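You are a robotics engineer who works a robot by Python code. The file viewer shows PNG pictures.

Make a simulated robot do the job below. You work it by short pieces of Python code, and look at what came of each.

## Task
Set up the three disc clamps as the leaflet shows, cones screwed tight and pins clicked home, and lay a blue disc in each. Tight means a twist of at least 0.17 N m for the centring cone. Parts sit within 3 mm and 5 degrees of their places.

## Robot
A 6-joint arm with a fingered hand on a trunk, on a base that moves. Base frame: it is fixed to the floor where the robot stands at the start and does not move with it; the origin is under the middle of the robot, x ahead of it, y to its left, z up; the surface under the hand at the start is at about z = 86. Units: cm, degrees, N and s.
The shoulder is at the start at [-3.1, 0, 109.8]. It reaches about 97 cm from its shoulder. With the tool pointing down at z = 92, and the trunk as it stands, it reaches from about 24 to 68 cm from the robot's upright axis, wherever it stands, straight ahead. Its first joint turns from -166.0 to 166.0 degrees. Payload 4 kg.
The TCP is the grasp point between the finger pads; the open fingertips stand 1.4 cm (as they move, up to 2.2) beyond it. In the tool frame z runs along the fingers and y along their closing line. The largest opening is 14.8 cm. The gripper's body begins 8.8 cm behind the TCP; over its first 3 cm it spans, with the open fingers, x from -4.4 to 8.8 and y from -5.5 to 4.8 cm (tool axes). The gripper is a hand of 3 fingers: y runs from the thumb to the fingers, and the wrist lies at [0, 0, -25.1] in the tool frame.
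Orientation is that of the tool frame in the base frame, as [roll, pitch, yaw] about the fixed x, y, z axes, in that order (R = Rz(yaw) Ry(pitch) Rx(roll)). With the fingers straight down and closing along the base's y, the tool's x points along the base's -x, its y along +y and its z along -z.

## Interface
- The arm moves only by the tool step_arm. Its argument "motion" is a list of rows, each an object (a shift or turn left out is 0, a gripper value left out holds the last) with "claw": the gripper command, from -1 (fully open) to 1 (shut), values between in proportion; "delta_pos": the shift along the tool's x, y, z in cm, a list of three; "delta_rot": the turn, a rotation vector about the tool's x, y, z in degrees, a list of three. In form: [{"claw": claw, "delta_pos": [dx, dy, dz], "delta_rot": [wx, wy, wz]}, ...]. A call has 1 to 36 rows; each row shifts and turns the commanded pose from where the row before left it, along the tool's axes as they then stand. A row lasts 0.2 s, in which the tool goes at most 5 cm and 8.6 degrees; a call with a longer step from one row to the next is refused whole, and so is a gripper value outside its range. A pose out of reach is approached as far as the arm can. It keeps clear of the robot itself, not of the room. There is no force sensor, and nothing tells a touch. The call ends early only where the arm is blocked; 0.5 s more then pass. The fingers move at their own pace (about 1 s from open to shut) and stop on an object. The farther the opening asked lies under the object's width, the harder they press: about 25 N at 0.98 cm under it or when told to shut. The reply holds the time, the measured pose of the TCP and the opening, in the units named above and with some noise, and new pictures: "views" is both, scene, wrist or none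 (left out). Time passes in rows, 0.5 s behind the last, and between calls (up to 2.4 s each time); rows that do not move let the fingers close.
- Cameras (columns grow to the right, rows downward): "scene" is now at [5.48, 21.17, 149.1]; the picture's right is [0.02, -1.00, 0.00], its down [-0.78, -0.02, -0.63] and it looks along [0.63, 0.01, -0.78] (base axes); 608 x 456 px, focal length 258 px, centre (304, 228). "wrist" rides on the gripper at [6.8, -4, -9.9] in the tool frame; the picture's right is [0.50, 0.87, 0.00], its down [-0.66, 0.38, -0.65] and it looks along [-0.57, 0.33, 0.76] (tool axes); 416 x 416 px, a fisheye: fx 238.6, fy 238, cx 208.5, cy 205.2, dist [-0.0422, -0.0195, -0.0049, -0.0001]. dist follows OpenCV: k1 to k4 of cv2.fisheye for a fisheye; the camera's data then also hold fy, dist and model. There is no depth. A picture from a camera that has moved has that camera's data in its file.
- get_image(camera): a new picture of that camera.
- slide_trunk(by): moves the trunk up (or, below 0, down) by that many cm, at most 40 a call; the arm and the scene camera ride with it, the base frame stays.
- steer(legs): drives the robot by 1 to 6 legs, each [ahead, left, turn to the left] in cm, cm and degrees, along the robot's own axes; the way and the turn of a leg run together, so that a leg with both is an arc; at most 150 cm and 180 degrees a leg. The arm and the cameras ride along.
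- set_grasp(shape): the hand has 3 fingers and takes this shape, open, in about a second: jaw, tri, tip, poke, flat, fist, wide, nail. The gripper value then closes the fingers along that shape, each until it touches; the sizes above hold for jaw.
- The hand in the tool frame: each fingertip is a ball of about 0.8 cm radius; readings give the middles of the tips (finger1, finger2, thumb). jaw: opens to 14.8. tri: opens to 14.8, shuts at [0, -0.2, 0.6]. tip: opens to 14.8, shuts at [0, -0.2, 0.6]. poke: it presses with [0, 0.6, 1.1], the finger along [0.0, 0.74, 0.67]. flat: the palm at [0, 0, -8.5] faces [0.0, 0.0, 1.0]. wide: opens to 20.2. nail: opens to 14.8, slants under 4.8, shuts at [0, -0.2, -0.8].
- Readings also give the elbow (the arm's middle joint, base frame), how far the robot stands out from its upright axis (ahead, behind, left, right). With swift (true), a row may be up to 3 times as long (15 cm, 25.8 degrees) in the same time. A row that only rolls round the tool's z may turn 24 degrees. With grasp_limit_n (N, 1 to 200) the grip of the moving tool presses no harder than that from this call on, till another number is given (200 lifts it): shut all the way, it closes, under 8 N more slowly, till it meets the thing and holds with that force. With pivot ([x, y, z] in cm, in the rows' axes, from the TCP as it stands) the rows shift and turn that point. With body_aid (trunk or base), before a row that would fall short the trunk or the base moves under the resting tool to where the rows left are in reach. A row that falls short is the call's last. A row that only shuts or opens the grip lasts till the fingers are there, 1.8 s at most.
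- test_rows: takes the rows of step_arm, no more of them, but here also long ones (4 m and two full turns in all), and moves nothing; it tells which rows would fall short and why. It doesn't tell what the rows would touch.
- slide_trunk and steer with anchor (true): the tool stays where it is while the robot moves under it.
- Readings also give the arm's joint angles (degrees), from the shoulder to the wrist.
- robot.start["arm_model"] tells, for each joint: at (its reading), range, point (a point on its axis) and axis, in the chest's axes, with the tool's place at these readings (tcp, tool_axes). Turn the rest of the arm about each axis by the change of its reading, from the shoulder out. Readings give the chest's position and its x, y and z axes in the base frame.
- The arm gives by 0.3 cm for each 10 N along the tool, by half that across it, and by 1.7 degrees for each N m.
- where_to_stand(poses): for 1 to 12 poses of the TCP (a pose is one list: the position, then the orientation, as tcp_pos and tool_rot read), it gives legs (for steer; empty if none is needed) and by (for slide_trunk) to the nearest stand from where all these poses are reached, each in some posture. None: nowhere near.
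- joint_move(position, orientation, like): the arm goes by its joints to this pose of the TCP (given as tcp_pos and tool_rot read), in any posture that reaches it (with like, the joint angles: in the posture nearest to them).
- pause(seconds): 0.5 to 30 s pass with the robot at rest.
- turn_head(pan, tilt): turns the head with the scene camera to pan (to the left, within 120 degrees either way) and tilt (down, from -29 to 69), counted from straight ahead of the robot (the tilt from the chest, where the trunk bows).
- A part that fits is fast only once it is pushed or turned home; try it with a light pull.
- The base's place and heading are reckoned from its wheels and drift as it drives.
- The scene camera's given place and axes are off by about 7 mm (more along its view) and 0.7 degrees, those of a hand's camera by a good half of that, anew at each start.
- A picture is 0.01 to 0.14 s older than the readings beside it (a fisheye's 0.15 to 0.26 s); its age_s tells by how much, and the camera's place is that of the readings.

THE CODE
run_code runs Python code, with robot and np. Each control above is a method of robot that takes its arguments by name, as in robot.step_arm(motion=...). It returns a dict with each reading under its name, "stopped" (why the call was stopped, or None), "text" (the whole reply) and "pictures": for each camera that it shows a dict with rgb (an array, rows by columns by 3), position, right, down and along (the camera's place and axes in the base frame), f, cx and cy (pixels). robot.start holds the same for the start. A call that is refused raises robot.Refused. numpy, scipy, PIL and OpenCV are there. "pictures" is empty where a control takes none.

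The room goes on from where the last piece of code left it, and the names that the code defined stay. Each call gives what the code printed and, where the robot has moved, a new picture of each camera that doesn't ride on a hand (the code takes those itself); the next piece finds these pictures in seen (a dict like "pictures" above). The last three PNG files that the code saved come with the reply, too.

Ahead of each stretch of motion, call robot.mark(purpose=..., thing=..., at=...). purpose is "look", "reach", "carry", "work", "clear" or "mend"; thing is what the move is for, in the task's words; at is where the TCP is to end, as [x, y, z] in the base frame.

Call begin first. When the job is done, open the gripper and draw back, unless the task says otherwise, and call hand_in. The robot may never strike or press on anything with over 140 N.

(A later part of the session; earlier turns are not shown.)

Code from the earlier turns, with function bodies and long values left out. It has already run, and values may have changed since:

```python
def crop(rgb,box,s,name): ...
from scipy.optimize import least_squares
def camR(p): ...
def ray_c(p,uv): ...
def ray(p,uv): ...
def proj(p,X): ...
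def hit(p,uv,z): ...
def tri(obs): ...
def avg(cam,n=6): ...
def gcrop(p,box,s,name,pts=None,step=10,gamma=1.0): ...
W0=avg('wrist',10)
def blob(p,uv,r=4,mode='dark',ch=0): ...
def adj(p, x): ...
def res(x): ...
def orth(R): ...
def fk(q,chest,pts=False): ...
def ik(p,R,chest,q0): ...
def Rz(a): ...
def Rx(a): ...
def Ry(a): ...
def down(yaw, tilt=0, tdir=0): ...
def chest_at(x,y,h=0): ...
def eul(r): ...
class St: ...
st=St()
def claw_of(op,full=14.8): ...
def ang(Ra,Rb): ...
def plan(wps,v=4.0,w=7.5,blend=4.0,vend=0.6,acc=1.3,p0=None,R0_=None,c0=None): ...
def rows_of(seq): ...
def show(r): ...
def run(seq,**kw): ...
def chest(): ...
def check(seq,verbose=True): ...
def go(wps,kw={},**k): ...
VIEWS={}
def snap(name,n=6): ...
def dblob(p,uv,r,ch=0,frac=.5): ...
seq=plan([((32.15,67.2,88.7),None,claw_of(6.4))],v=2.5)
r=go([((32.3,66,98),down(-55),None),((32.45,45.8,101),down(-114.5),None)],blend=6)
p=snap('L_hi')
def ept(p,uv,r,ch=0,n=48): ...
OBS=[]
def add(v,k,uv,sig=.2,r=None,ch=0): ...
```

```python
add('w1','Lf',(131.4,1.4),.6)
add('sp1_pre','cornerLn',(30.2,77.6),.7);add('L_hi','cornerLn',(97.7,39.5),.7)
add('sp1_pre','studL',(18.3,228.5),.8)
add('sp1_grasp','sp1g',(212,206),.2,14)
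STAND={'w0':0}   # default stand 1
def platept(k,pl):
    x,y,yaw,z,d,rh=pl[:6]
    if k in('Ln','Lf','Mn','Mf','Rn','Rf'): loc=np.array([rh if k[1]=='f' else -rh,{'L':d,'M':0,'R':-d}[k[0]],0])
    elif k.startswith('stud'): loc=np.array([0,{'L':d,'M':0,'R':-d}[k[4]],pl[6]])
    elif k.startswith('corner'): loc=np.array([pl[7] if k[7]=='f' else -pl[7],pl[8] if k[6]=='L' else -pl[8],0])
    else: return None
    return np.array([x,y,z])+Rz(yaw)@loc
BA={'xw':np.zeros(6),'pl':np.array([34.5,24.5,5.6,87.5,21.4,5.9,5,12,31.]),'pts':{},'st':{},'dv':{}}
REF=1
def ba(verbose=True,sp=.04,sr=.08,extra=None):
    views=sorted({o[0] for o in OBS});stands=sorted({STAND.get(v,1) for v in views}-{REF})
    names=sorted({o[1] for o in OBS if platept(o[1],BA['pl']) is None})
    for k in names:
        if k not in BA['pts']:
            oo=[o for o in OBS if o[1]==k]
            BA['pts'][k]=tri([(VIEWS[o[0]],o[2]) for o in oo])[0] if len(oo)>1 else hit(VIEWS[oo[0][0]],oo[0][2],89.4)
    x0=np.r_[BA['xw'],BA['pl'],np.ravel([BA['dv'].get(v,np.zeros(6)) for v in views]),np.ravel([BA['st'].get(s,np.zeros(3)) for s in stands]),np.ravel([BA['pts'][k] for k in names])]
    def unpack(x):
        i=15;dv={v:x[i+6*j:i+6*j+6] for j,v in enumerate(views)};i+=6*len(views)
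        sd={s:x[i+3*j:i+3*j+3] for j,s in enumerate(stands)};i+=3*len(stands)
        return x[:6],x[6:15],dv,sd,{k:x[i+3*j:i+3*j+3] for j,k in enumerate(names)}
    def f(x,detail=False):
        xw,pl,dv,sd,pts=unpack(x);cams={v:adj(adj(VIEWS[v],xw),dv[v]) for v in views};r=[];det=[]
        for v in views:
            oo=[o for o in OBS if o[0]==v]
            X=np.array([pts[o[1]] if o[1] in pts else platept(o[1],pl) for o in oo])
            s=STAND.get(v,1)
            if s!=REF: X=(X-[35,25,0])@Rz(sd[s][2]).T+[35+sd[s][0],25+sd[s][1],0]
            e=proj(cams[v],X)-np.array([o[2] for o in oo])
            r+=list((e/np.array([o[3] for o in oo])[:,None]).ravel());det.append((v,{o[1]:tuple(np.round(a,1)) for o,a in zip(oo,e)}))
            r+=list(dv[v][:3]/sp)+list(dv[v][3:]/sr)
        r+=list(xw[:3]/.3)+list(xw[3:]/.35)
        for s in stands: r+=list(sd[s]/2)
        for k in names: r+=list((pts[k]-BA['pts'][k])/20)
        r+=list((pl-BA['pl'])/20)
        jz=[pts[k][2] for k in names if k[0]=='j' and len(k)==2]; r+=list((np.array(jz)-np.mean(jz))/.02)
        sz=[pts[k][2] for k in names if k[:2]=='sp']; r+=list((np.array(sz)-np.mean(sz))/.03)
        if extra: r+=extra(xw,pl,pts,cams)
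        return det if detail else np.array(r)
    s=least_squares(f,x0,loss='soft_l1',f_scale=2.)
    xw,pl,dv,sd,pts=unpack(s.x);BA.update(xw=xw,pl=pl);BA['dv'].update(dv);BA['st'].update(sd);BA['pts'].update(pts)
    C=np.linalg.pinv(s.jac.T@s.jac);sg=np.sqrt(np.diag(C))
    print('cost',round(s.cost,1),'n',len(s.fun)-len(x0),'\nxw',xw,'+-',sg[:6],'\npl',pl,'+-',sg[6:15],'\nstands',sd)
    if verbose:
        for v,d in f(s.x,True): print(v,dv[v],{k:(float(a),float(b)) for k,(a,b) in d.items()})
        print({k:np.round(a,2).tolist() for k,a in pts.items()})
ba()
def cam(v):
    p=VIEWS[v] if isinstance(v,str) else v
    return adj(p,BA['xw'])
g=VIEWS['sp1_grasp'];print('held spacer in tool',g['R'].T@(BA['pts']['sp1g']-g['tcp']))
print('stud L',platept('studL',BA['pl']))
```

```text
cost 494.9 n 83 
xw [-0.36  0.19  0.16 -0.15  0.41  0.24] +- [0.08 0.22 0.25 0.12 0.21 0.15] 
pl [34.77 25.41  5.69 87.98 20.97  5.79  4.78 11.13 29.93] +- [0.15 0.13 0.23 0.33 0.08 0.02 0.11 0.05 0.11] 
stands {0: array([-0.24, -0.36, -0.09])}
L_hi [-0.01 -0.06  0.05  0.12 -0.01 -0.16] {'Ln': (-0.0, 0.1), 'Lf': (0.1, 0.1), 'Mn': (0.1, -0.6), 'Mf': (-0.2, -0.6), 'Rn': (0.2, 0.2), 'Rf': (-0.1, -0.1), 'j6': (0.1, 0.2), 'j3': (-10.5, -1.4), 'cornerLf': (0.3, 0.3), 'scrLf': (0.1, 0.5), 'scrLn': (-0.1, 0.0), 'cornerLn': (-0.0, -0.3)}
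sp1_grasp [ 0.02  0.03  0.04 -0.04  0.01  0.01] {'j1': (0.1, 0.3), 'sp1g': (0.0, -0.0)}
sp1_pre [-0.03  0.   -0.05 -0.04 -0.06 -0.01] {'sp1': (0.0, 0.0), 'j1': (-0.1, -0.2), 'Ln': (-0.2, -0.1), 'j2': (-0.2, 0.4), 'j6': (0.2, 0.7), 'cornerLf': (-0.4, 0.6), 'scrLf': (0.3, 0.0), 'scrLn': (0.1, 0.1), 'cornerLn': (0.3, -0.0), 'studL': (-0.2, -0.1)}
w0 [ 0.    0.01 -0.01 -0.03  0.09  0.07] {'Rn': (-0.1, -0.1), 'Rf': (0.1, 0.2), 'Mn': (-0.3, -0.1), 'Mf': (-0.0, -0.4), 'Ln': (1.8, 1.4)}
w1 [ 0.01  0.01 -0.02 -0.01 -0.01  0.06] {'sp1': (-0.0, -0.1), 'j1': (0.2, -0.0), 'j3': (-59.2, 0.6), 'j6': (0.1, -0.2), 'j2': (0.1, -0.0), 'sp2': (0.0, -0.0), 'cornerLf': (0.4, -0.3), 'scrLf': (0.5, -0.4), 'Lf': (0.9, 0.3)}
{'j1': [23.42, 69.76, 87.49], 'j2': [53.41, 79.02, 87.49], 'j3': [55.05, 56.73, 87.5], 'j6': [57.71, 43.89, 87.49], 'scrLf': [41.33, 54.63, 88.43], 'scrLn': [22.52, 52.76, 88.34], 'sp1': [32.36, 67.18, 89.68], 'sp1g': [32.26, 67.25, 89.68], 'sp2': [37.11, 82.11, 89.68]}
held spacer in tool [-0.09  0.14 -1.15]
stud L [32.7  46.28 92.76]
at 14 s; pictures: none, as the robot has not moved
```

```python
def rem(v,k):
    global OBS
    OBS[:]=[o for o in OBS if not(o[0]==v and o[1]==k)]
rem('L_hi','j3');rem('w0','Ln');BA['pts'].pop('j3')
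add('L_hi','j4',(409,80),.35,4);add('w1','j4',(140,126.5),.3,4);add('w1','j5',(113,174.7),.3,4)
ba()
sL=platept('studL',BA['pl']);print('stud L',sL)
g=VIEWS['sp1_grasp'];print('held spacer in tool',g['R'].T@(BA['pts']['sp1g']-g['tcp']))
r=go([((sL[0],sL[1],96.0),None,None)],v=2.5)
p=snap('L_lo')
def autoadd(v,keys,rr=None,sig=None):
    p=VIEWS[v];c=cam(v)
    for k in keys:
        X=platept(k,BA['pl']) if platept(k,BA['pl']) is not None else BA['pts'][k]
        uv=proj(c,X);d=np.linalg.norm(X-c['position']);r_=int(np.ceil(238*.45/d+2.5))
        u=add(v,k,uv,sig or (.2 if d<30 else .35),r_);print(k,uv,u-uv)
autoadd('L_lo',['Ln','Lf','Mn','Mf'])
gcrop(p,(0,0,416,416),3,'a.png',step=20,gamma=.8,pts=[o[2] for o in OBS if o[0]=='L_lo'])
```

```text
cost 11.7 n 87 
xw [-0.23  0.28  0.24  0.02  0.01  0.23] +- [0.08 0.23 0.26 0.11 0.19 0.14] 
pl [34.69 25.25  5.39 87.94 21.    5.8   4.79 11.17 30.02] +- [0.14 0.12 0.21 0.35 0.08 0.02 0.11 0.05 0.11] 
stands {0: array([ 0.01, -0.3 , -0.12])}
L_hi [-0.   -0.02  0.02  0.06  0.02 -0.02] {'Ln': (-0.0, 0.0), 'Lf': (-0.0, 0.1), 'Mn': (0.1, -0.7), 'Mf': (-0.1, -0.5), 'Rn': (0.3, 0.3), 'Rf': (0.0, 0.1), 'j6': (-0.1, -0.0), 'cornerLf': (0.2, -0.1), 'scrLf': (-0.1, 0.2), 'scrLn': (-0.2, 0.0), 'cornerLn': (0.1, -0.4), 'j4': (0.2, -0.1)}
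sp1_grasp [ 0.01  0.02  0.03 -0.03  0.    0.  ] {'j1': (0.0, 0.2), 'sp1g': (-0.0, -0.0)}
sp1_pre [-0.02 -0.01 -0.04 -0.01 -0.03 -0.  ] {'sp1': (-0.0, -0.0), 'j1': (-0.0, -0.2), 'Ln': (-0.1, -0.1), 'j2': (-0.1, -0.0), 'j6': (0.2, 0.2), 'cornerLf': (-0.7, 1.2), 'scrLf': (0.2, 0.1), 'scrLn': (0.2, 0.1), 'cornerLn': (0.5, 0.0), 'studL': (-0.4, -0.2)}
w0 [ 0.    0.01 -0.01 -0.01  0.01  0.01] {'Rn': (-0.1, -0.2), 'Rf': (-0.0, 0.1), 'Mn': (0.0, 0.1), 'Mf': (0.1, 0.0)}
w1 [ 0.01  0.    0.01 -0.02 -0.    0.03] {'sp1': (0.0, 0.0), 'j1': (-0.0, 0.1), 'j3': (0.0, -0.0), 'j6': (-0.1, 0.0), 'j2': (0.0, 0.0), 'sp2': (0.0, -0.0), 'cornerLf': (-0.1, -0.1), 'scrLf': (0.1, -0.2), 'Lf': (0.4, 0.4), 'j4': (-0.0, -0.1), 'j5': (0.0, -0.0)}
{'j1': [23.47, 69.83, 87.17], 'j2': [53.62, 79.01, 87.17], 'j3': [50.84, 65.09, 87.17], 'j4': [58.02, 57.66, 87.17], 'j5': [69.77, 56.27, 87.17], 'j6': [57.95, 43.57, 87.17], 'scrLf': [41.43, 54.53, 88.32], 'scrLn': [22.53, 52.73, 88.3], 'sp1': [32.45, 67.19, 89.6], 'sp1g': [32.4, 67.25, 89.6], 'sp2': [37.26, 82.03, 89.6]}
stud L [32.72 46.16 92.73]
held spacer in tool [-0.18  0.24 -1.07]
rows 4 maxerr 0.00 qmin [ 16.79  -7.3    0.   134.83   3.88  36.43   4.1 ] qmax [ 17.8   -2.21   0.   137.36   4.3   44.08   4.43] qend [ 16.79  -2.21   0.   137.36   4.3   36.43   4.43]
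t 14.8 tcp [32.67, 46.27, 95.71] err [-0.05  0.11 -0.29] roterr [-0.27  0.12  0.1 ] open 4.65 q [16.3, -2.0, 0.0, 137.5, 3.7, 36.1, 5.3] stopped None
Ln [140.62 134.39] [ 0.45 -0.55]
Lf [280.79 134.79] [0.27 2.63]
Mn [168.63 275.59] [-0.01  6.41]
Mf [250.7  275.46] [-0.64 -6.18]
at 15 s; pictures: scene, a.png
```

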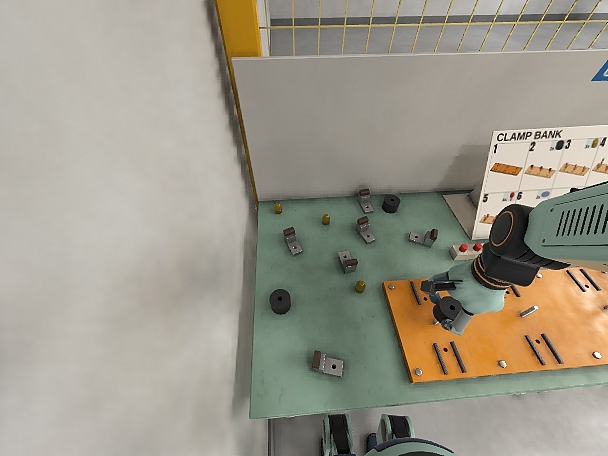

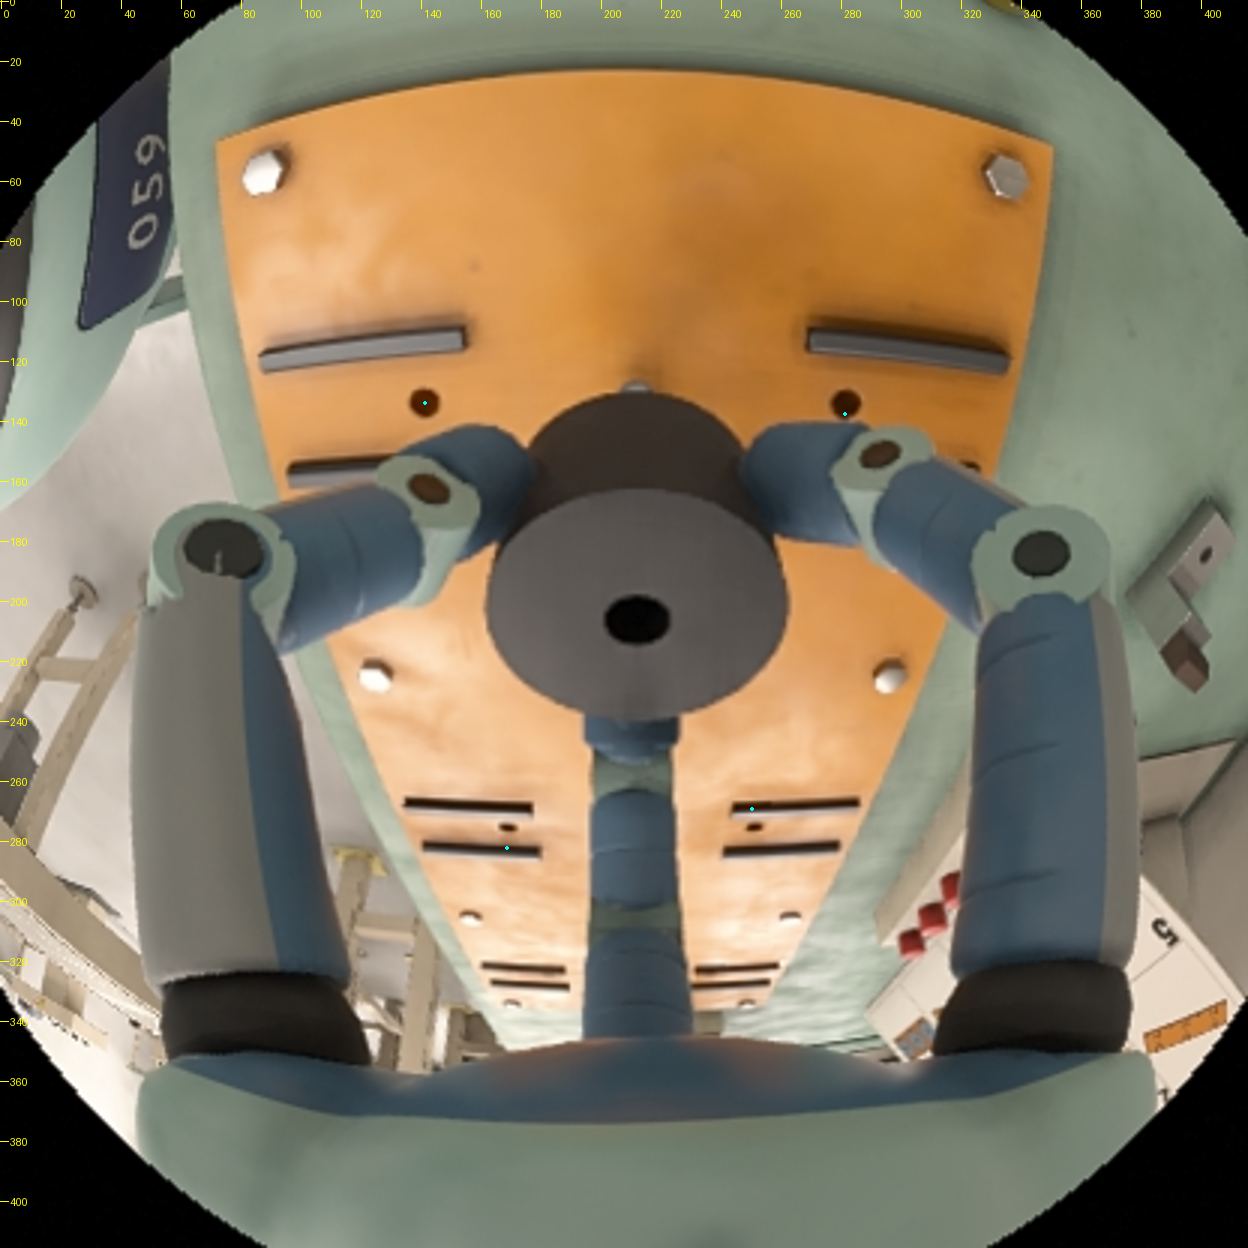

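```python
from scipy import ndimage as ni
def dblob(p,uv,r,ch=0,frac=.5):
    u,v=int(round(uv[0])),int(round(uv[1]))
    x0,y0=max(u-r,0),max(v-r,0)
    g=p['rgb'][y0:v+r+1,x0:u+r+1,ch].astype(float)
    yy,xx=np.mgrid[y0:y0+g.shape[0],x0:x0+g.shape[1]]
    d=np.hypot(xx-uv[0],yy-uv[1]);near=d<=max(1.6,r*.35)
    i0=np.unravel_index(np.argmin(np.where(near,g,999)),g.shape);lo=g[i0]
    bg=np.percentile(np.r_[g[0],g[-1],g[:,0],g[:,-1]],60)
    lab,n=ni.label(g<(bg+lo)/2);m=lab==lab[i0]
    ring=ni.binary_dilation(m,iterations=2)&~ni.binary_dilation(m,iterations=1)
    core=ni.binary_erosion(m);lo=np.median(g[core]) if core.sum()>3 else lo
    bg=np.median(g[ring])
    wgt=np.clip(((bg-g)/(bg-lo)-.25)/.5,0,1)*ni.binary_dilation(m)
    return np.array([(wgt*xx).sum(),(wgt*yy).sum()])/wgt.sum()
autoadd('L_lo',['Ln','Lf','Mn','Mf','j6']);autoadd('L_hi',['Ln','Lf','Mn','Mf'])
add('L_lo','cornerLf',(350.5,48.3),.7);add('L_lo','cornerLn',(71.2,46.6),.7)
add('L_lo','scrLf',(335.7,58.7),.6);add('L_lo','scrLn',(86.5,57.7),.6)
def circ(t):
    t=np.array(t)[:,:2];A=2*(t[1:]-t[0]);b=(t[1:]**2).sum(1)-(t[0]**2).sum();return np.linalg.solve(A,b)
print([circ(VIEWS[v]['tips']) for v in ('sp1_grasp','L_hi','L_lo')])
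NOM=np.array([6.82,-3.92,-9.87])
def toolpose(v):
    p=VIEWS[v];return p['tcp'],p['R']
def ex(xw,pl,pts,cams):
    out=[]
    for v,k in HELD:
        t,R=toolpose(v);out+=list(((R.T@(pts[k]-t))[:2]-circ(VIEWS[v]['tips']))/.08)
    return out
HELD=[('sp1_grasp','sp1g')]
ba(extra=ex)
for v in VIEWS:
    if 'R' in VIEWS[v]: p=VIEWS[v];print(v,p['R'].T@(p['position']-p['tcp']),p['cmd'][1].T@(p['position']-p['cmd'][0]))
sL=platept('studL',BA['pl']);print('stud L',sL)
g=VIEWS['sp1_grasp'];print('held spacer in tool',g['R'].T@(BA['pts']['sp1g']-g['tcp']))
```

```text
Ln [140.62 134.39] [ 0.45 -0.55]
Lf [280.79 134.79] [0.26 2.63]
Mn [168.63 275.59] [ 0.23 -0.12]
Mf [250.7  275.46] [ 0.33 -0.24]
j6 [400.88 185.06] [ 0.63 -0.44]
Ln [154.85 111.81] [-0.06  0.32]
Lf [270.35 112.39] [0.05 0.28]
Mn [173.34 247.41] [-0.24  1.08]
Mf [249.06 247.19] [0.04 0.93]
[array([-0.07,  0.  ]), array([-0.1 ,  0.02]), array([-0.03, -0.02])]
cost 41.2 n 107 
xw [-0.25  0.27  0.24 -0.    0.01  0.22] +- [0.06 0.23 0.26 0.1  0.17 0.13] 
pl [34.66 25.31  5.36 87.99 20.95  5.79  4.78 11.15 29.97] +- [0.12 0.11 0.19 0.35 0.07 0.02 0.11 0.05 0.1 ] 
stands {0: array([ 0.06, -0.42, -0.08])}
L_hi [ 0.01 -0.01  0.02  0.07  0.02 -0.01] {'Rn': (0.2, 0.2), 'Rf': (-0.1, 0.1), 'j6': (0.0, -0.3), 'cornerLf': (0.3, -0.1), 'scrLf': (0.2, -0.1), 'scrLn': (-0.3, -0.0), 'cornerLn': (0.0, -0.5), 'j4': (0.2, -0.1), 'Ln': (0.0, 0.0), 'Lf': (-0.1, 0.2), 'Mn': (0.1, -0.7), 'Mf': (-0.2, -0.5)}
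L_lo [-0.01  0.    0.   -0.04 -0.03 -0.03] {'Ln': (-0.0, 0.4), 'Lf': (0.2, -2.5), 'Mn': (-0.1, -0.0), 'Mf': (-0.2, 0.2), 'j6': (-0.2, 0.3), 'cornerLf': (-0.2, 0.4), 'cornerLn': (0.1, -0.2), 'scrLf': (-0.6, 0.3), 'scrLn': (0.2, 0.0)}
sp1_grasp [-0.    0.01  0.04 -0.02 -0.01  0.01] {'j1': (0.1, 0.3), 'sp1g': (-0.0, -0.0)}
sp1_pre [-0.02  0.   -0.05 -0.02 -0.03 -0.01] {'sp1': (-0.0, 0.1), 'j1': (-0.1, -0.3), 'Ln': (-0.1, -0.1), 'j2': (-0.1, -0.0), 'j6': (0.4, 0.1), 'cornerLf': (-0.6, 1.3), 'scrLf': (0.4, 0.4), 'scrLn': (0.1, 0.1), 'cornerLn': (0.6, -0.1), 'studL': (-0.4, -0.2)}
w0 [ 0.    0.01 -0.01 -0.    0.01  0.  ] {'Rn': (-0.1, -0.2), 'Rf': (0.0, 0.1), 'Mn': (-0.0, 0.1), 'Mf': (0.1, -0.0)}
w1 [ 0.02 -0.01 -0.    0.01  0.04  0.04] {'sp1': (0.2, -0.1), 'j1': (-0.1, 0.1), 'j3': (-0.0, 0.0), 'j6': (0.0, 0.0), 'j2': (0.0, 0.0), 'sp2': (0.0, 0.0), 'cornerLf': (-0.2, -0.1), 'scrLf': (0.2, -0.1), 'Lf': (0.3, 0.3), 'j4': (-0.1, -0.1), 'j5': (-0.0, 0.0)}
{'j1': [23.46, 69.79, 87.23], 'j2': [53.57, 78.97, 87.23], 'j3': [50.79, 65.08, 87.23], 'j4': [57.95, 57.66, 87.22], 'j5': [69.68, 56.29, 87.23], 'j6': [57.89, 43.62, 87.23], 'scrLf': [41.41, 54.56, 88.42], 'scrLn': [22.53, 52.74, 88.37], 'sp1': [32.42, 67.17, 89.7], 'sp1g': [32.26, 67.25, 89.72], 'sp2': [37.24, 81.96, 89.71]}
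w1 [ 6.83 -3.87 -9.82] [ 6.83 -3.87 -9.82]
sp1_pre [ 6.81 -3.86 -9.87] [ 6.84 -3.9  -9.72]
sp1_grasp [  6.92  -3.85 -10.03] [ 6.97 -3.87 -9.85]
L_hi [ 6.92 -4.03 -9.83] [ 7.02 -3.99 -9.68]
L_lo [  6.86  -3.93 -10.  ] [ 6.99 -4.03 -9.67]
stud L [32.7  46.17 92.78]
held spacer in tool [-0.08  0.14 -1.19]
at 15 s; pictures: none, as the robot has not moved
```

```python
print(add('L_lo','Lf',(281.2,134.0),.2,6))
ba(extra=ex,verbose=False,sp=.03,sr=.05)
def camv(v): return adj(adj(VIEWS[v],BA['xw']),BA['dv'].get(v,np.zeros(6)))
sL=platept('studL',BA['pl']);print('stud L',sL)
zoff=BA['pts']['sp1g'][2]-camv('sp1_grasp')['position'][2];print(zoff)
for v in ('sp1_grasp','L_hi','L_lo'):
    c=camv(v);u=dblob(VIEWS[v],(212,206),14);X=hit(c,u,c['position'][2]+zoff);print(v,u,X,X-sL)
# outline fit helper: circle of radius rad at centre X (horizontal) against image edges
def edge_fit(p,c,X,rad,a0=0,a1=360,n=40,w=3.,ch=None,sign=0):
    g=p['rgb'].astype(float);g=g.mean(2) if ch is None else g@np.array(ch,float)
    th=np.radians(np.linspace(a0,a1,n,endpoint=False));D=np.c_[np.cos(th),np.sin(th),0*th]
    U=proj(c,X+rad*D);N=proj(c,X+(rad+.02)*D)-U
    Tg=proj(c,X+rad*np.c_[np.cos(th+.01),np.sin(th+.01),0*th])-U;Tg/=np.linalg.norm(Tg,axis=1)[:,None]
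    N=N-(N*Tg).sum(1)[:,None]*Tg;N/=np.linalg.norm(N,axis=1)[:,None]
    s=np.arange(-w,w+.01,.1);out=[]
    for u,nn in zip(U,N):
        q=u+s[:,None]*nn;pr=ni.map_coordinates(g,[q[:,1],q[:,0]],order=3,prefilter=False);d=np.gradient(pr)
        d=np.abs(d) if sign==0 else d*sign
        i=np.argmax(d);m=(np.abs(s-s[i])<1.2)&(d>.5*d[i]);
        if 2<i<len(s)-3 and d[i]>0.1: out.append(u+nn*(s[m]*d[m]).sum()/d[m].sum())
    return np.array(out)
def circ_fit(c,pts,z):
    P=np.array([hit(c,u,z) for u in pts])[:,:2]
    s=least_squares(lambda x:np.linalg.norm(P-x[:2],axis=1)-x[2],np.r_[P.mean(0),2.],loss='soft_l1',f_scale=.02);return s.x,np.std(s.fun)
for v,X in (('sp1_pre',BA['pts']['sp1']),('sp1_grasp',BA['pts']['sp1g']),('L_lo',None)):
    c=camv(v)
    if X is None: X=hit(c,dblob(VIEWS[v],(212,206),14),c['position'][2]+zoff)
    e=edge_fit(VIEWS[v],c,X,2.5,w=4);print(v,circ_fit(c,e,X[2]),X)
    e=edge_fit(VIEWS[v],c,X,.53,w=3);print(v,circ_fit(c,e,X[2]))
c=camv('sp1_pre');X=BA['pts']['sp1']
for zb in (86.2,86.3,86.4,86.5):
    e=edge_fit(VIEWS['sp1_pre'],c,np.r_[X[:2],zb],2.5,110,220,w=4);print(zb,np.mean([np.linalg.norm(hit(c,u,zb)[:2]-X[:2]) for u in e]))
```

```text
[281.41 134.41]
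cost 18.0 n 107 
xw [-0.27  0.28  0.25  0.02  0.05  0.27] +- [0.06 0.23 0.26 0.09 0.16 0.11] 
pl [34.67 25.3   5.37 87.97 20.98  5.79  4.78 11.16 29.97] +- [0.1  0.09 0.16 0.35 0.07 0.02 0.11 0.04 0.09] 
stands {0: array([ 0.04, -0.38, -0.1 ])}
stud L [32.71 46.18 92.75]
-8.817590008523183
sp1_grasp [212.27 205.82] [32.27 67.25 89.71] [-0.44 21.06 -3.03]
L_hi [211.91 206.27] [ 32.44  45.79 101.84] [-0.27 -0.4   9.09]
L_lo [211.93 206.25] [32.63 46.05 96.85] [-0.08 -0.13  4.1 ]
sp1_pre (array([32.41, 67.16,  2.48]), np.float64(0.03871263549053375)) [32.42 67.16 89.7 ]
sp1_pre (array([32.42, 67.16,  0.53]), np.float64(0.0072587633729224894))
sp1_grasp (array([32.28, 67.26,  2.51]), np.float64(0.039053462866024534)) [32.26 67.24 89.71]
sp1_grasp (array([32.28, 67.24,  0.55]), np.float64(0.006552689777377689))
L_lo (array([32.63, 46.04,  2.52]), np.float64(0.04981124783948105)) [32.63 46.05 96.85]
L_lo (array([32.63, 46.04,  0.55]), np.float64(0.006499031104483147))
86.2 2.4964919743024803
86.3 2.5182337812370683
86.4 2.540718274476047
86.5 2.562636791805555
at 15 s; pictures: none, as the robot has not moved
```

```python
p0=st.p+np.array([.08,.13,0])
seq=[(p0+[0,0,-.2],st.R,st.claw),(p0+[0,0,-.4],st.R,st.claw),(p0+[0,0,-.7],st.R,st.claw),(p0+[0,0,-1.0],st.R,st.claw),(p0+[0,0,-1.4],st.R,st.claw),(p0+[0,0,-1.8],st.R,st.claw)]
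r=run(seq)
p=snap('L_in');c=camv('L_in');u=dblob(p,(212,206),14);X=hit(c,u,c['position'][2]+zoff);print(u,X,X-sL,r['fingertips'],p['cmd'][1].T@(p['position']-p['cmd'][0]))
gcrop(p,(100,80,320,260),5,'a.png',step=20,gamma=.7)
```

```text
t 16.5 tcp [32.82, 46.31, 94.24] err [0.02 0.02 0.04] roterr [-0.27  0.12  0.1 ] open 4.65 q [16.0, 0.5, 0.0, 138.4, 4.0, 32.6, 5.2] stopped None
[212.02 205.93] [32.65 46.17 95.11] [-0.06 -0.01  2.36] [[2.51, 1.36, 0.48], [-2.54, 1.41, 0.49], [0.04, -2.91, 0.49]] [ 6.88 -4.07 -9.73]
at 16 s; pictures: scene, a.png
```

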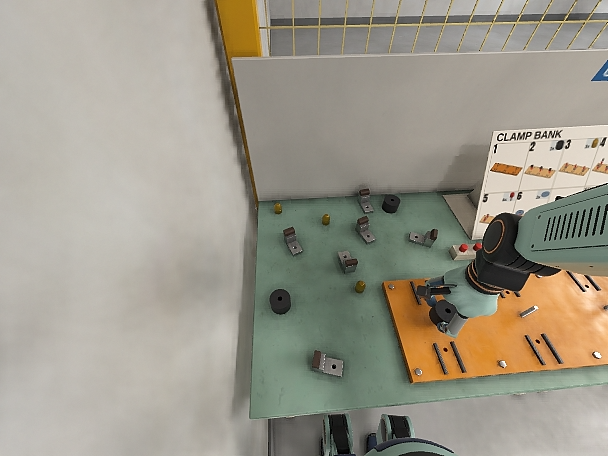

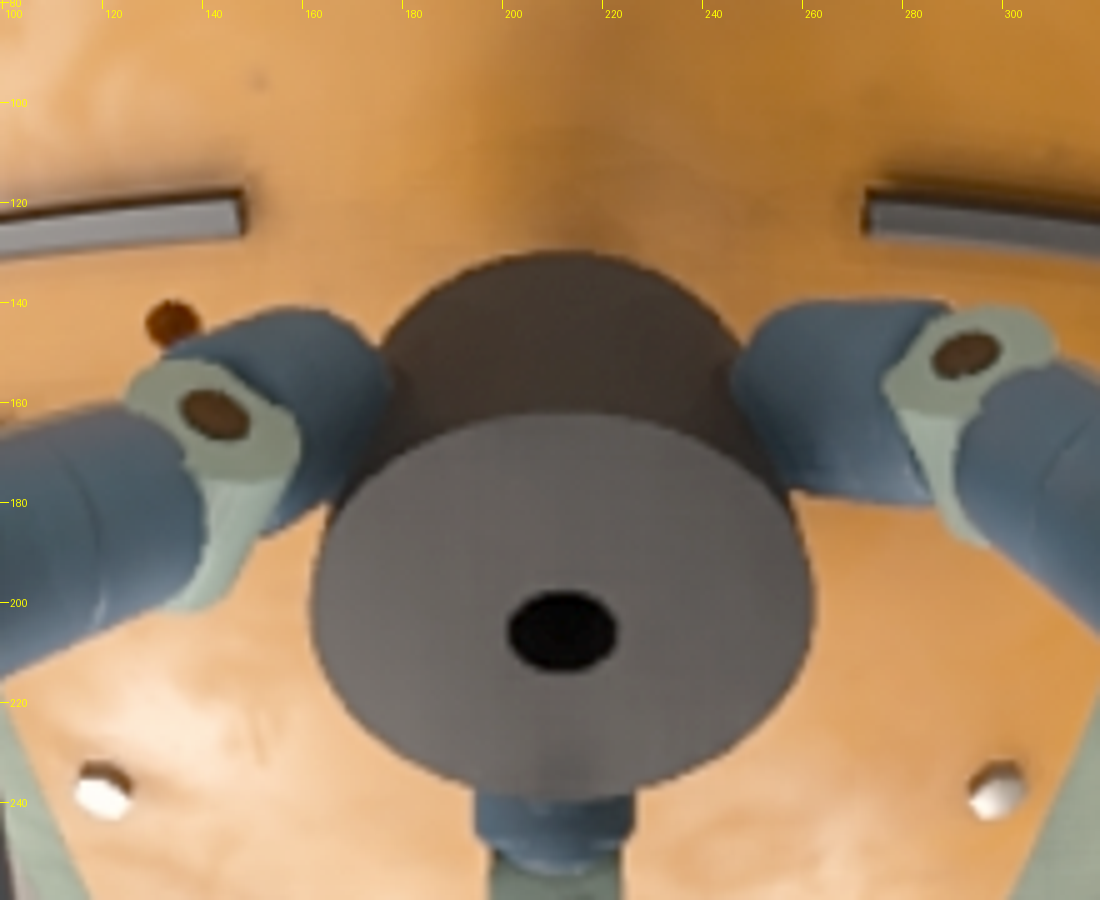

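```python
r=go([(st.p+[0,0,-3.7],None,None)],v=1.2,vend=.4)
p=snap('L_seat');c=camv('L_seat');u=dblob(p,(212,206),14);X=hit(c,(212,206),c['position'][2]+zoff);print(u,X,X-sL,r['fingertips'],p['cmd'][1].T@(p['position']-p['cmd'][0]))
gcrop(p,(100,80,320,260),5,'a.png',step=20,gamma=.7)
```

```text
rows 4 maxerr 0.00 qmin [ 16.03   1.82   0.   138.74   4.8   25.64   3.56] qmax [ 16.25   6.14   0.   139.8    5.64  31.02   4.31] qend [ 16.03   6.14   0.   139.8    5.64  25.64   3.56]
t 17.6 tcp [32.92, 46.3, 90.3] err [ 0.12  0.01 -0.2 ] roterr [-0.23  0.22  0.1 ] open 4.64 q [15.7, 6.1, 0.0, 139.8, 4.9, 25.6, 4.4] stopped None
[210.17 212.04] [32.71 46.35 91.52] [ 0.    0.17 -1.23] [[2.51, 1.36, 0.48], [-2.54, 1.41, 0.49], [0.04, -2.91, 0.49]] [ 7.07 -4.09 -9.84]
at 18 s; pictures: scene, a.png
```

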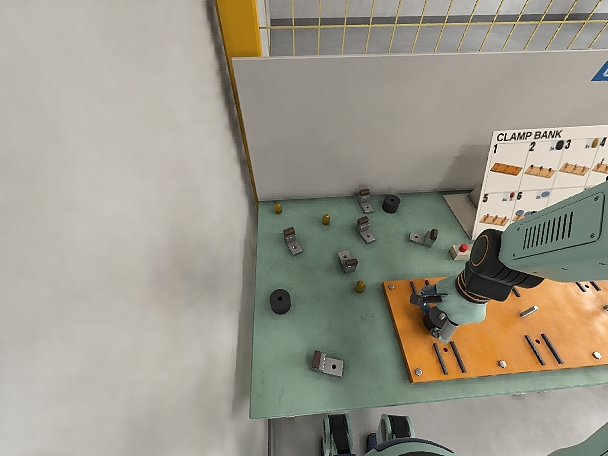

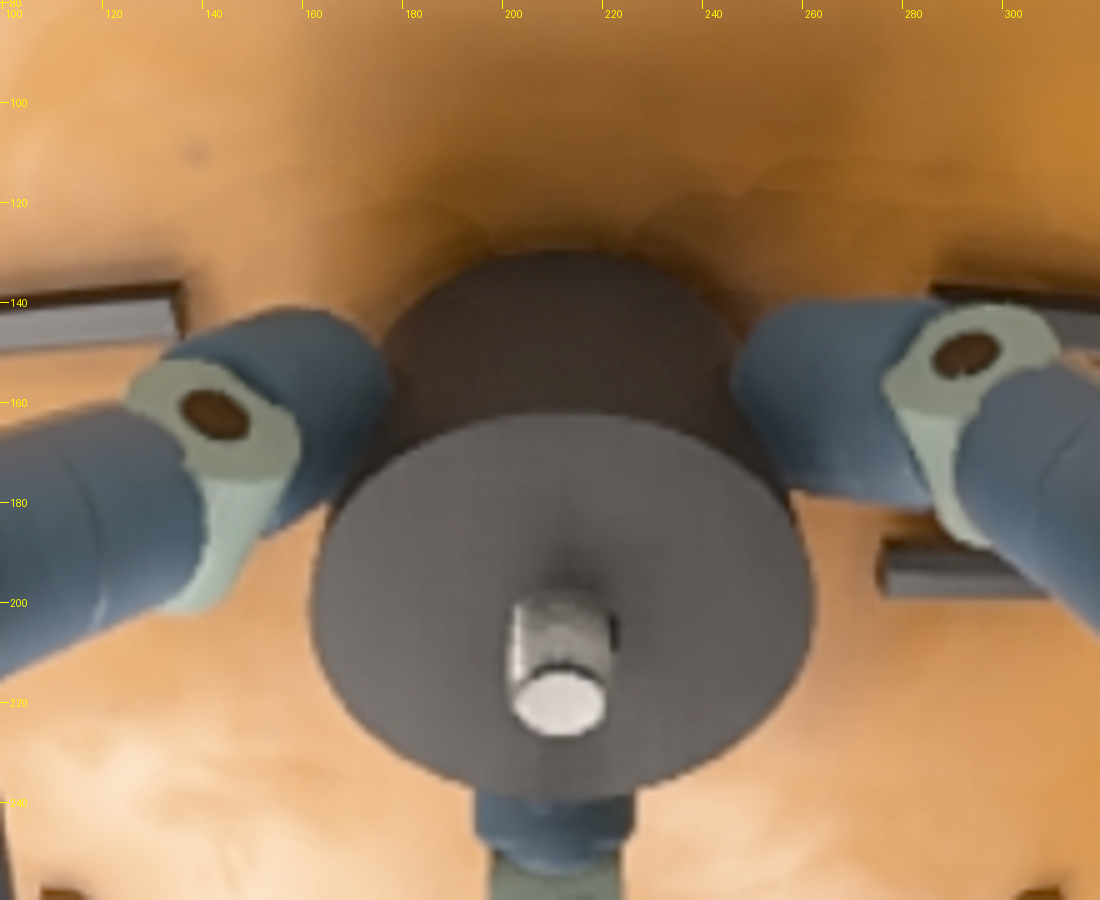

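```python
def hold(c,n=1): return [(st.p.copy(),st.R.copy(),c)]*n
robot.mark(purpose='clear',thing='black spacer 1',at=[st.p[0],st.p[1],97])
p0=st.p.copy()
r=run(hold(claw_of(6.6))+plan([(p0+[0,0,4.5],None,claw_of(7.2))],c0=claw_of(6.6),v=3,vend=3))
p=snap('L_up')
sp2=BA['pts']['sp2']
robot.mark(purpose='reach',thing='black spacer 2',at=[sp2[0],sp2[1],88.7])
r=go([(p0+[.3,2,8],None,None),((sp2[0],sp2[1],98.5),down(-90),None),((sp2[0],sp2[1],93.5),down(-90),None)],blend=5)
p=snap('sp2_pre');c=cam('sp2_pre');uv=proj(c,sp2);u=dblob(p,uv,13);print(uv,u,hit(c,u,89.7))
gcrop(p,(0,0,416,416),2,'a.png',step=20,gamma=.8,pts=[u]);gcrop(VIEWS['L_up'],(0,0,416,416),2,'b.png',step=20,gamma=.8)
```

```text
t 19.5 tcp [32.75, 46.39, 94.84] err [-0.05  0.1  -0.16] roterr [-0.18  0.08  0.1 ] open 7.2 q [16.0, -0.7, 0.0, 138.1, 3.9, 34.1, 5.4] stopped None
rows 14 maxerr 0.00 qmin [-39.87  -6.08   0.   113.84  -8.63  36.49   6.18] qmax [ 15.33  17.45   0.   137.36   3.93  47.06  45.78] qend [-39.57  17.45   0.   115.16  -8.63  40.86  45.78]
t 22.7 tcp [37.28, 82.0, 93.48] err [ 0.03  0.04 -0.02] roterr [-0.1  0.  -0.1] open 7.24 q [-39.7, 17.6, 0.0, 115.1, -8.8, 40.9, 46.1] stopped None
[212.93 156.34] [211.93 151.74] [37.02 82.22 89.7 ]
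at 23 s; pictures: scene, a.png, b.png
```

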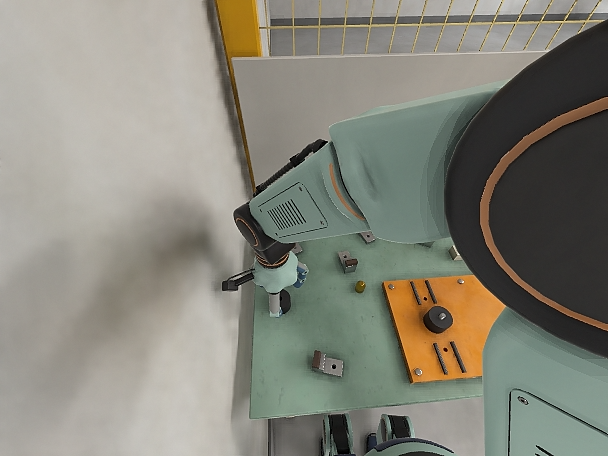

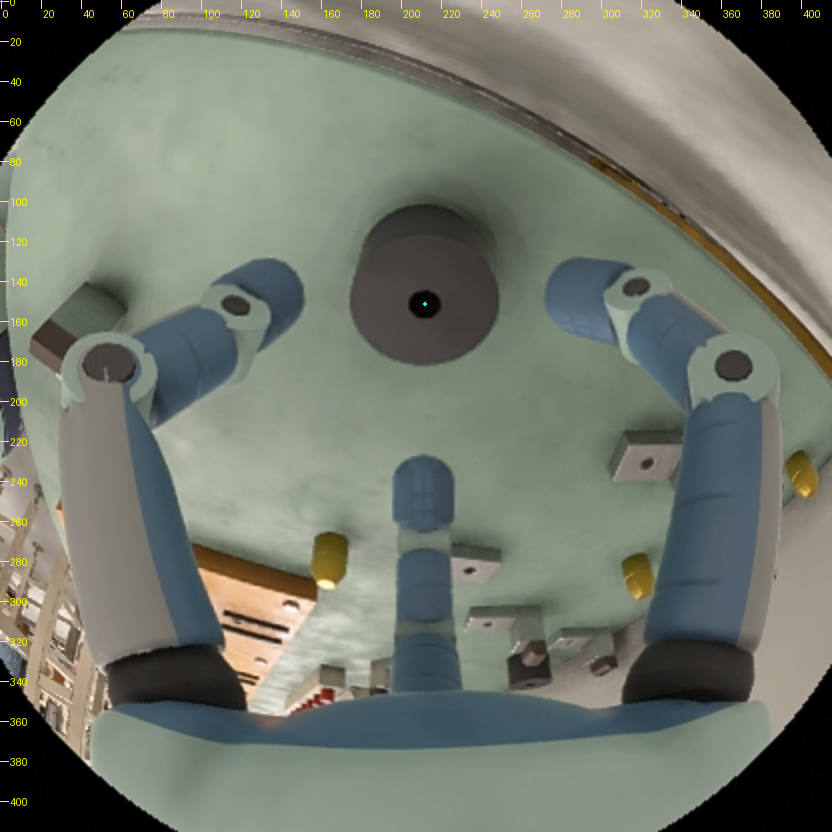

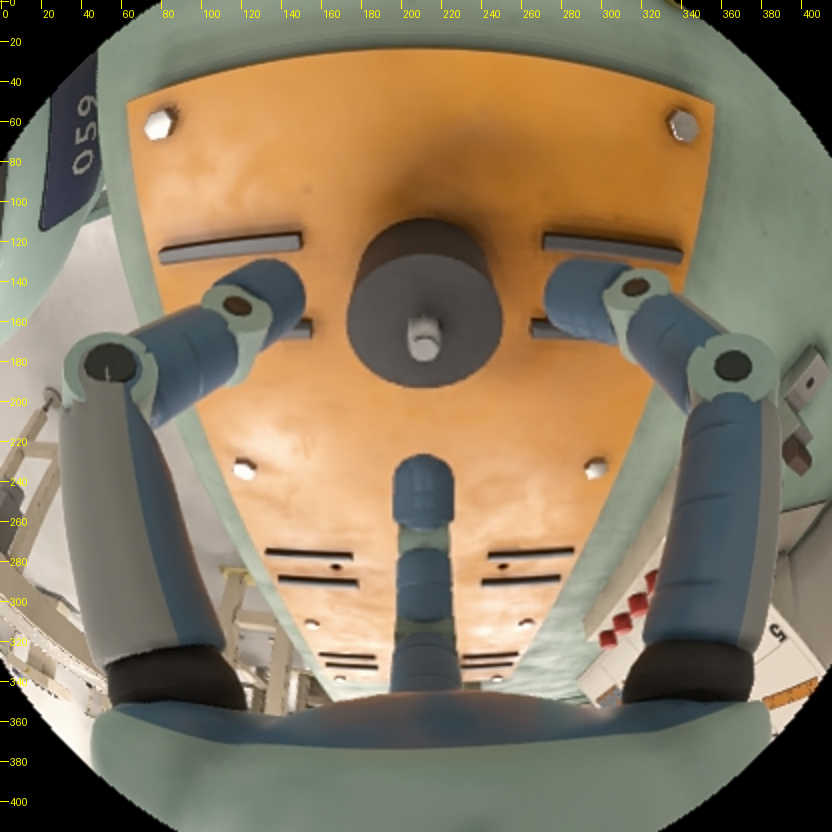

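```python
print(add('w1','sp2',(334.2,105.2),.3,5));add('sp2_pre','sp2',u,.2)
autoadd('sp2_pre',['j2','j3','j4'],sig=.5)
autoadd('L_up',['Mn','Mf','j6'],sig=.4)
add('L_up','cornerLf',(356.3,51.8),.7);add('L_up','cornerLn',(62.7,50),.7)
ba(extra=ex,verbose=True,sp=.03,sr=.05)
```

```text
[334.37 105.36]
j2 [323.86 233.97] [-0.73 -2.58]
j3 [235.11 287.17] [-0.81 -2.34]
j4 [244.18 313.35] [-0.58 -1.57]
Mn [168.5  282.34] [-0.94  0.69]
Mf [251.64 281.93] [-0.62  0.84]
j6 [404.34 190.26] [0.24 0.79]
cost 32.2 n 125 
xw [-0.22  0.26  0.23 -0.03  0.17  0.07] +- [0.05 0.22 0.26 0.08 0.12 0.08] 
pl [34.78 25.32  5.56 88.   20.99  5.79  4.76 11.18 30.  ] +- [0.07 0.09 0.12 0.34 0.06 0.02 0.11 0.04 0.09] 
stands {0: array([-0.16, -0.38, -0.07])}
L_hi [ 0.   -0.03 -0.    0.06  0.01  0.  ] {'Rn': (0.2, 0.2), 'Rf': (-0.1, 0.1), 'j6': (-0.0, -0.1), 'cornerLf': (0.6, -0.1), 'scrLf': (0.3, 0.1), 'scrLn': (-0.3, 0.1), 'cornerLn': (-0.2, -0.6), 'j4': (0.1, -0.1), 'Ln': (-0.0, -0.0), 'Lf': (-0.0, 0.1), 'Mn': (0.1, -0.7), 'Mf': (-0.2, -0.5)}
L_lo [-0.03  0.02  0.01 -0.02 -0.04  0.01] {'Ln': (-0.1, 0.0), 'Mn': (0.0, -0.0), 'Mf': (-0.1, 0.1), 'j6': (-0.2, 0.1), 'cornerLf': (0.1, 0.0), 'cornerLn': (-0.1, -0.4), 'scrLf': (-0.5, 0.1), 'scrLn': (0.2, -0.1), 'Lf': (0.0, 0.0)}
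L_up [ 0.02 -0.04  0.04  0.04  0.02 -0.03] {'Mn': (0.4, -0.3), 'Mf': (0.1, -0.3), 'j6': (-0.4, -0.3), 'cornerLf': (-0.3, 0.0), 'cornerLn': (1.0, 0.6)}
sp1_grasp [-0.01 -0.    0.02 -0.   -0.01  0.  ] {'j1': (0.0, 0.3), 'sp1g': (-0.0, -0.0)}
sp1_pre [-0.03 -0.02 -0.06  0.02 -0.04 -0.02] {'sp1': (-0.0, -0.0), 'j1': (-0.1, -0.3), 'Ln': (-0.3, -0.0), 'j2': (-0.1, -0.4), 'j6': (0.3, 0.1), 'cornerLf': (-0.7, 1.5), 'scrLf': (0.3, 0.4), 'scrLn': (-0.1, 0.0), 'cornerLn': (0.3, -0.2), 'studL': (-0.5, -0.3)}
sp2_pre [ 0.01  0.05 -0.01 -0.06  0.02  0.  ] {'sp2': (-0.0, 0.0), 'j2': (0.3, 0.4), 'j3': (0.2, 0.5), 'j4': (0.2, 0.2)}
w0 [ 0.    0.01 -0.01 -0.    0.01  0.01] {'Rn': (-0.1, -0.2), 'Rf': (-0.1, 0.1), 'Mn': (0.1, 0.2), 'Mf': (0.1, 0.0)}
w1 [ 0.03  0.01  0.   -0.03  0.03  0.03] {'sp1': (0.0, 0.1), 'j1': (-0.1, 0.2), 'j3': (0.1, -0.1), 'j6': (-0.1, 0.2), 'j2': (0.1, -0.1), 'cornerLf': (-0.0, -0.1), 'scrLf': (0.2, -0.1), 'Lf': (0.5, 0.1), 'j4': (-0.0, -0.1), 'j5': (-0.0, -0.0), 'sp2': (0.2, 0.1)}
{'j1': [23.42, 69.82, 87.1], 'j2': [53.56, 79.15, 87.1], 'j3': [50.83, 65.19, 87.1], 'j4': [58.06, 57.77, 87.1], 'j5': [69.86, 56.44, 87.1], 'j6': [58.1, 43.66, 87.11], 'scrLf': [41.46, 54.61, 88.36], 'scrLn': [22.54, 52.72, 88.33], 'sp1': [32.43, 67.21, 89.59], 'sp1g': [32.34, 67.29, 89.6], 'sp2': [37.16, 82.15, 89.57]}
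at 23 s; pictures: none, as the robot has not moved
```

```python
sp2=BA['pts']['sp2']
seq=plan([((sp2[0],sp2[1],88.7),None,claw_of(6.4))],v=2.5)
seq.append((seq[-1][0],seq[-1][1],claw_of(3.8)))
r=run(seq,grasp_limit_n=15);print(r['fingertips'])
p=snap('sp2_grasp');u=add('sp2_grasp','sp2g',(212,206),.2,14);print(u)
assert 4.3<r['opening']<5
sM=platept('studM',BA['pl'])
robot.mark(purpose='carry',thing='black spacer 2',at=[sM[0],sM[1],90.4])
r=go([((sp2[0],sp2[1]-1,99),None,None),((sM[0],sM[1]+2,101),down(-114.5),None),((sM[0],sM[1],97.2),down(-114.5),None)],blend=6,v=4.5)
p=snap('M_lo');print(r['fingertips'])
autoadd('M_lo',['Mn','Mf','Rn','Rf'])
gcrop(p,(0,0,416,416),3,'a.png',step=20,gamma=.8,pts=[o[2] for o in OBS if o[0]=='M_lo'])
```

```text
t 24.9 tcp [37.14, 82.3, 88.56] err [-0.02  0.15 -0.14] roterr [-0.1  0.  -0.1] open 4.79 q [-39.3, 23.2, 0.0, 116.2, -10.2, 34.2, 47.6] stopped None
[[2.52, 1.49, 0.51], [-2.52, 1.46, 0.61], [-0.1, -2.92, 0.56]]
[212.24 204.57]
rows 19 maxerr 0.00 qmin [-39.32  -4.8    0.   114.54  -9.64  35.66 -25.51] qmax [ 44.33  21.47   0.   131.05   8.62  50.25  46.76] qend [ 44.33  13.46   0.   114.54   8.62  45.95 -25.51]
t 29.2 tcp [34.68, 25.36, 97.11] err [-0.1   0.04 -0.09] roterr [ 0.14 -0.17  0.1 ] open 4.8 q [44.4, 13.5, 0.0, 114.6, 8.9, 45.9, -25.8] stopped None
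[[2.54, 1.38, 0.53], [-2.52, 1.46, 0.61], [-0.1, -2.92, 0.56]]
Mn [144.17 128.6 ] [-1.05  0.71]
Mf [277.31 128.75] [-1.46  0.56]
Rn [169.65 269.54] [-1.15 -0.13]
Rf [250.22 269.22] [-1.06  0.09]
at 29 s; pictures: scene, a.png
```

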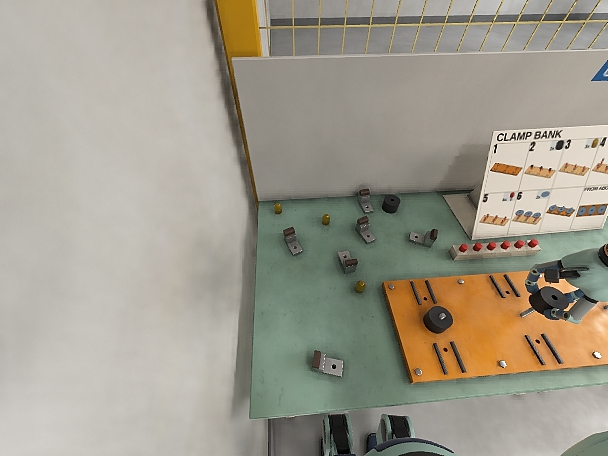

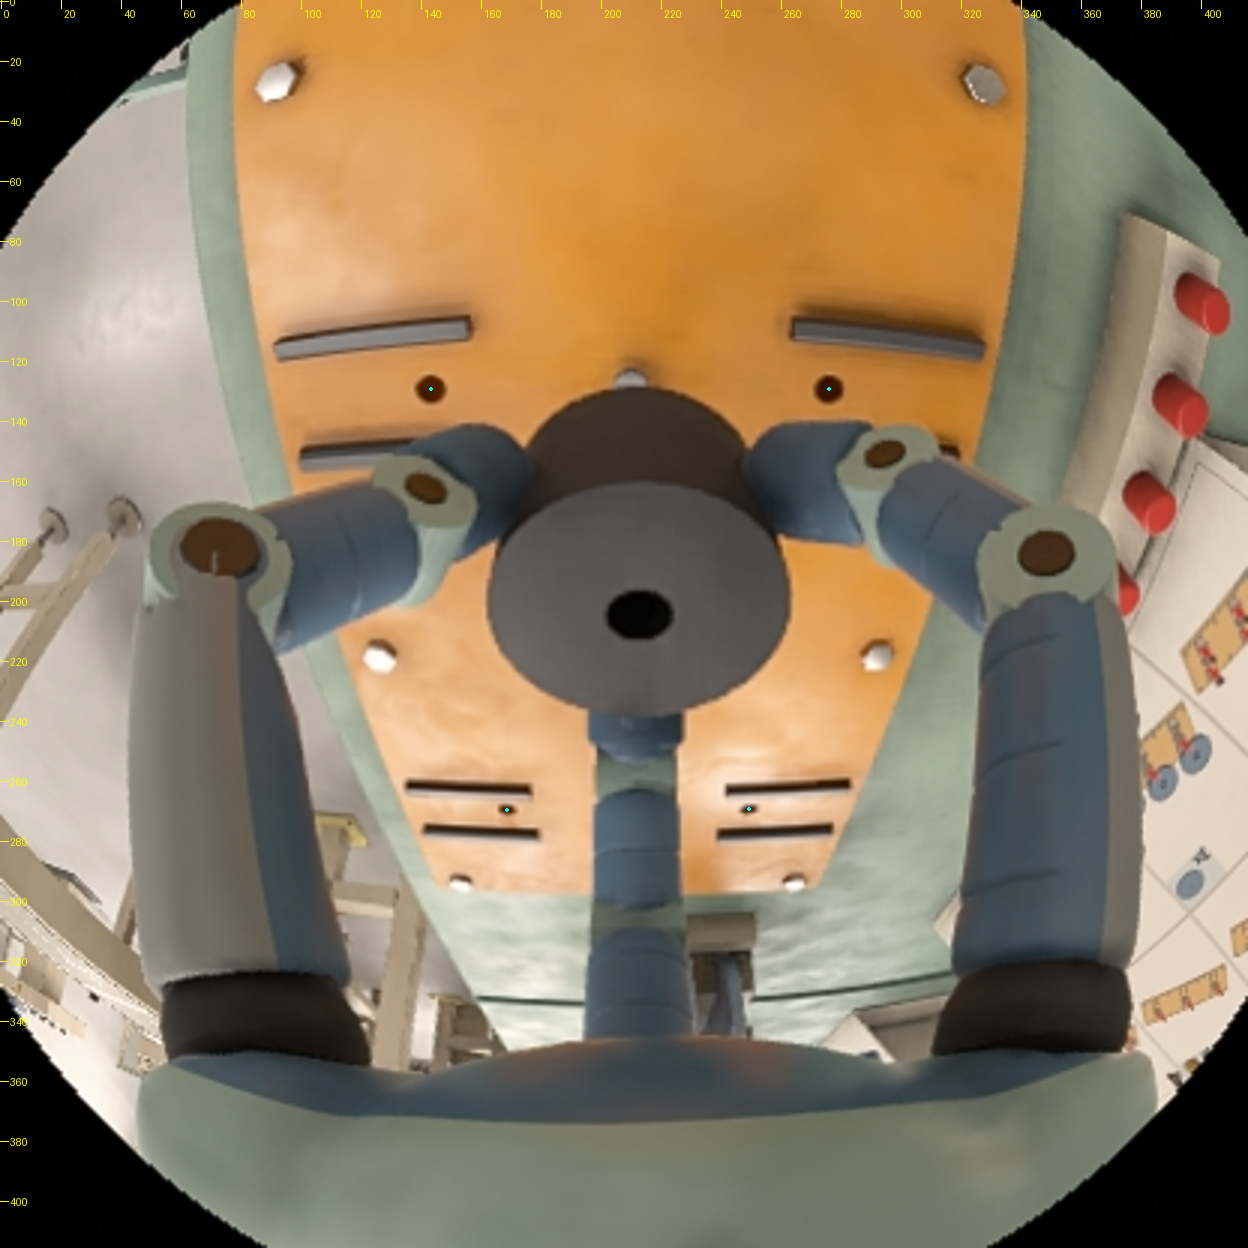

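```python
HELD.append(('sp2_grasp','sp2g'))
ba(extra=ex,verbose=False,sp=.04,sr=.06)
def spacer_off(v,vg,kg,k):
    zoff=BA['pts'][kg][2]-camv(vg)['position'][2]
    c=camv(v);u=dblob(VIEWS[v],(212,205),14);X=hit(c,u,c['position'][2]+zoff);s=platept('stud'+k,BA['pl'])
    print(v,u,'top',X,'stud',s,'off',X-s,'dv',BA['dv'][v]);return X,s
X,s=spacer_off('M_lo','sp2_grasp','sp2g','M')
_=spacer_off('L_lo','sp1_grasp','sp1g','L')
print(BA['pts']['sp2g'])
```

```text
cost 30.8 n 138 
xw [-0.24  0.22  0.22 -0.06  0.14  0.16] +- [0.05 0.22 0.25 0.08 0.1  0.08] 
pl [34.7  25.28  5.44 87.95 21.02  5.8   4.78 11.18 30.05] +- [0.06 0.06 0.09 0.33 0.04 0.01 0.11 0.04 0.06] 
stands {0: array([-0.06, -0.3 , -0.04])}
M_lo [212.68 204.57] top [34.76 25.3  98.11] stud [34.7  25.28 92.73] off [0.06 0.02 5.38] dv [ 0.03 -0.   -0.02 -0.    0.04 -0.01]
L_lo [211.93 206.25] top [32.64 46.03 96.76] stud [32.71 46.21 92.73] off [-0.07 -0.19  4.03] dv [-0.05  0.02  0.02 -0.02 -0.06  0.01]
[37.2  82.27 89.62]
at 29 s; pictures: none, as the robot has not moved
```

```python
def lower_on(X,s,top_final=91.35,h=3.42):
    p0=st.p+np.r_[(s-X)[:2],0];gap=X[2]-h-s[2];tot=X[2]-top_final
    zs=[gap*.35,gap*.7,gap-.2,gap+.1,gap+.4,gap+.8]
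    zs+=list(np.linspace(gap+.8,tot-.35,5)[1:])+[tot]
    return run([(p0-[0,0,z],st.R,st.claw) for z in zs])
r=lower_on(X,s)
p=snap('M_seat');print(r['fingertips'],p['cmd'][1].T@(p['position']-p['cmd'][0]))
gcrop(p,(100,80,320,260),4,'a.png',step=20,gamma=.7)
```

```text
t 31.7 tcp [34.79, 25.33, 90.44] err [0.07 0.02 0.  ] roterr [ 0.05 -0.13  0.1 ] open 4.8 q [43.4, 20.6, 0.0, 117.4, 10.6, 36.1, -27.2] stopped None
[[2.54, 1.38, 0.53], [-2.52, 1.36, 0.46], [0.0, -3.03, 0.52]] [ 6.74 -4.   -9.95]
at 32 s; pictures: scene, a.png
```

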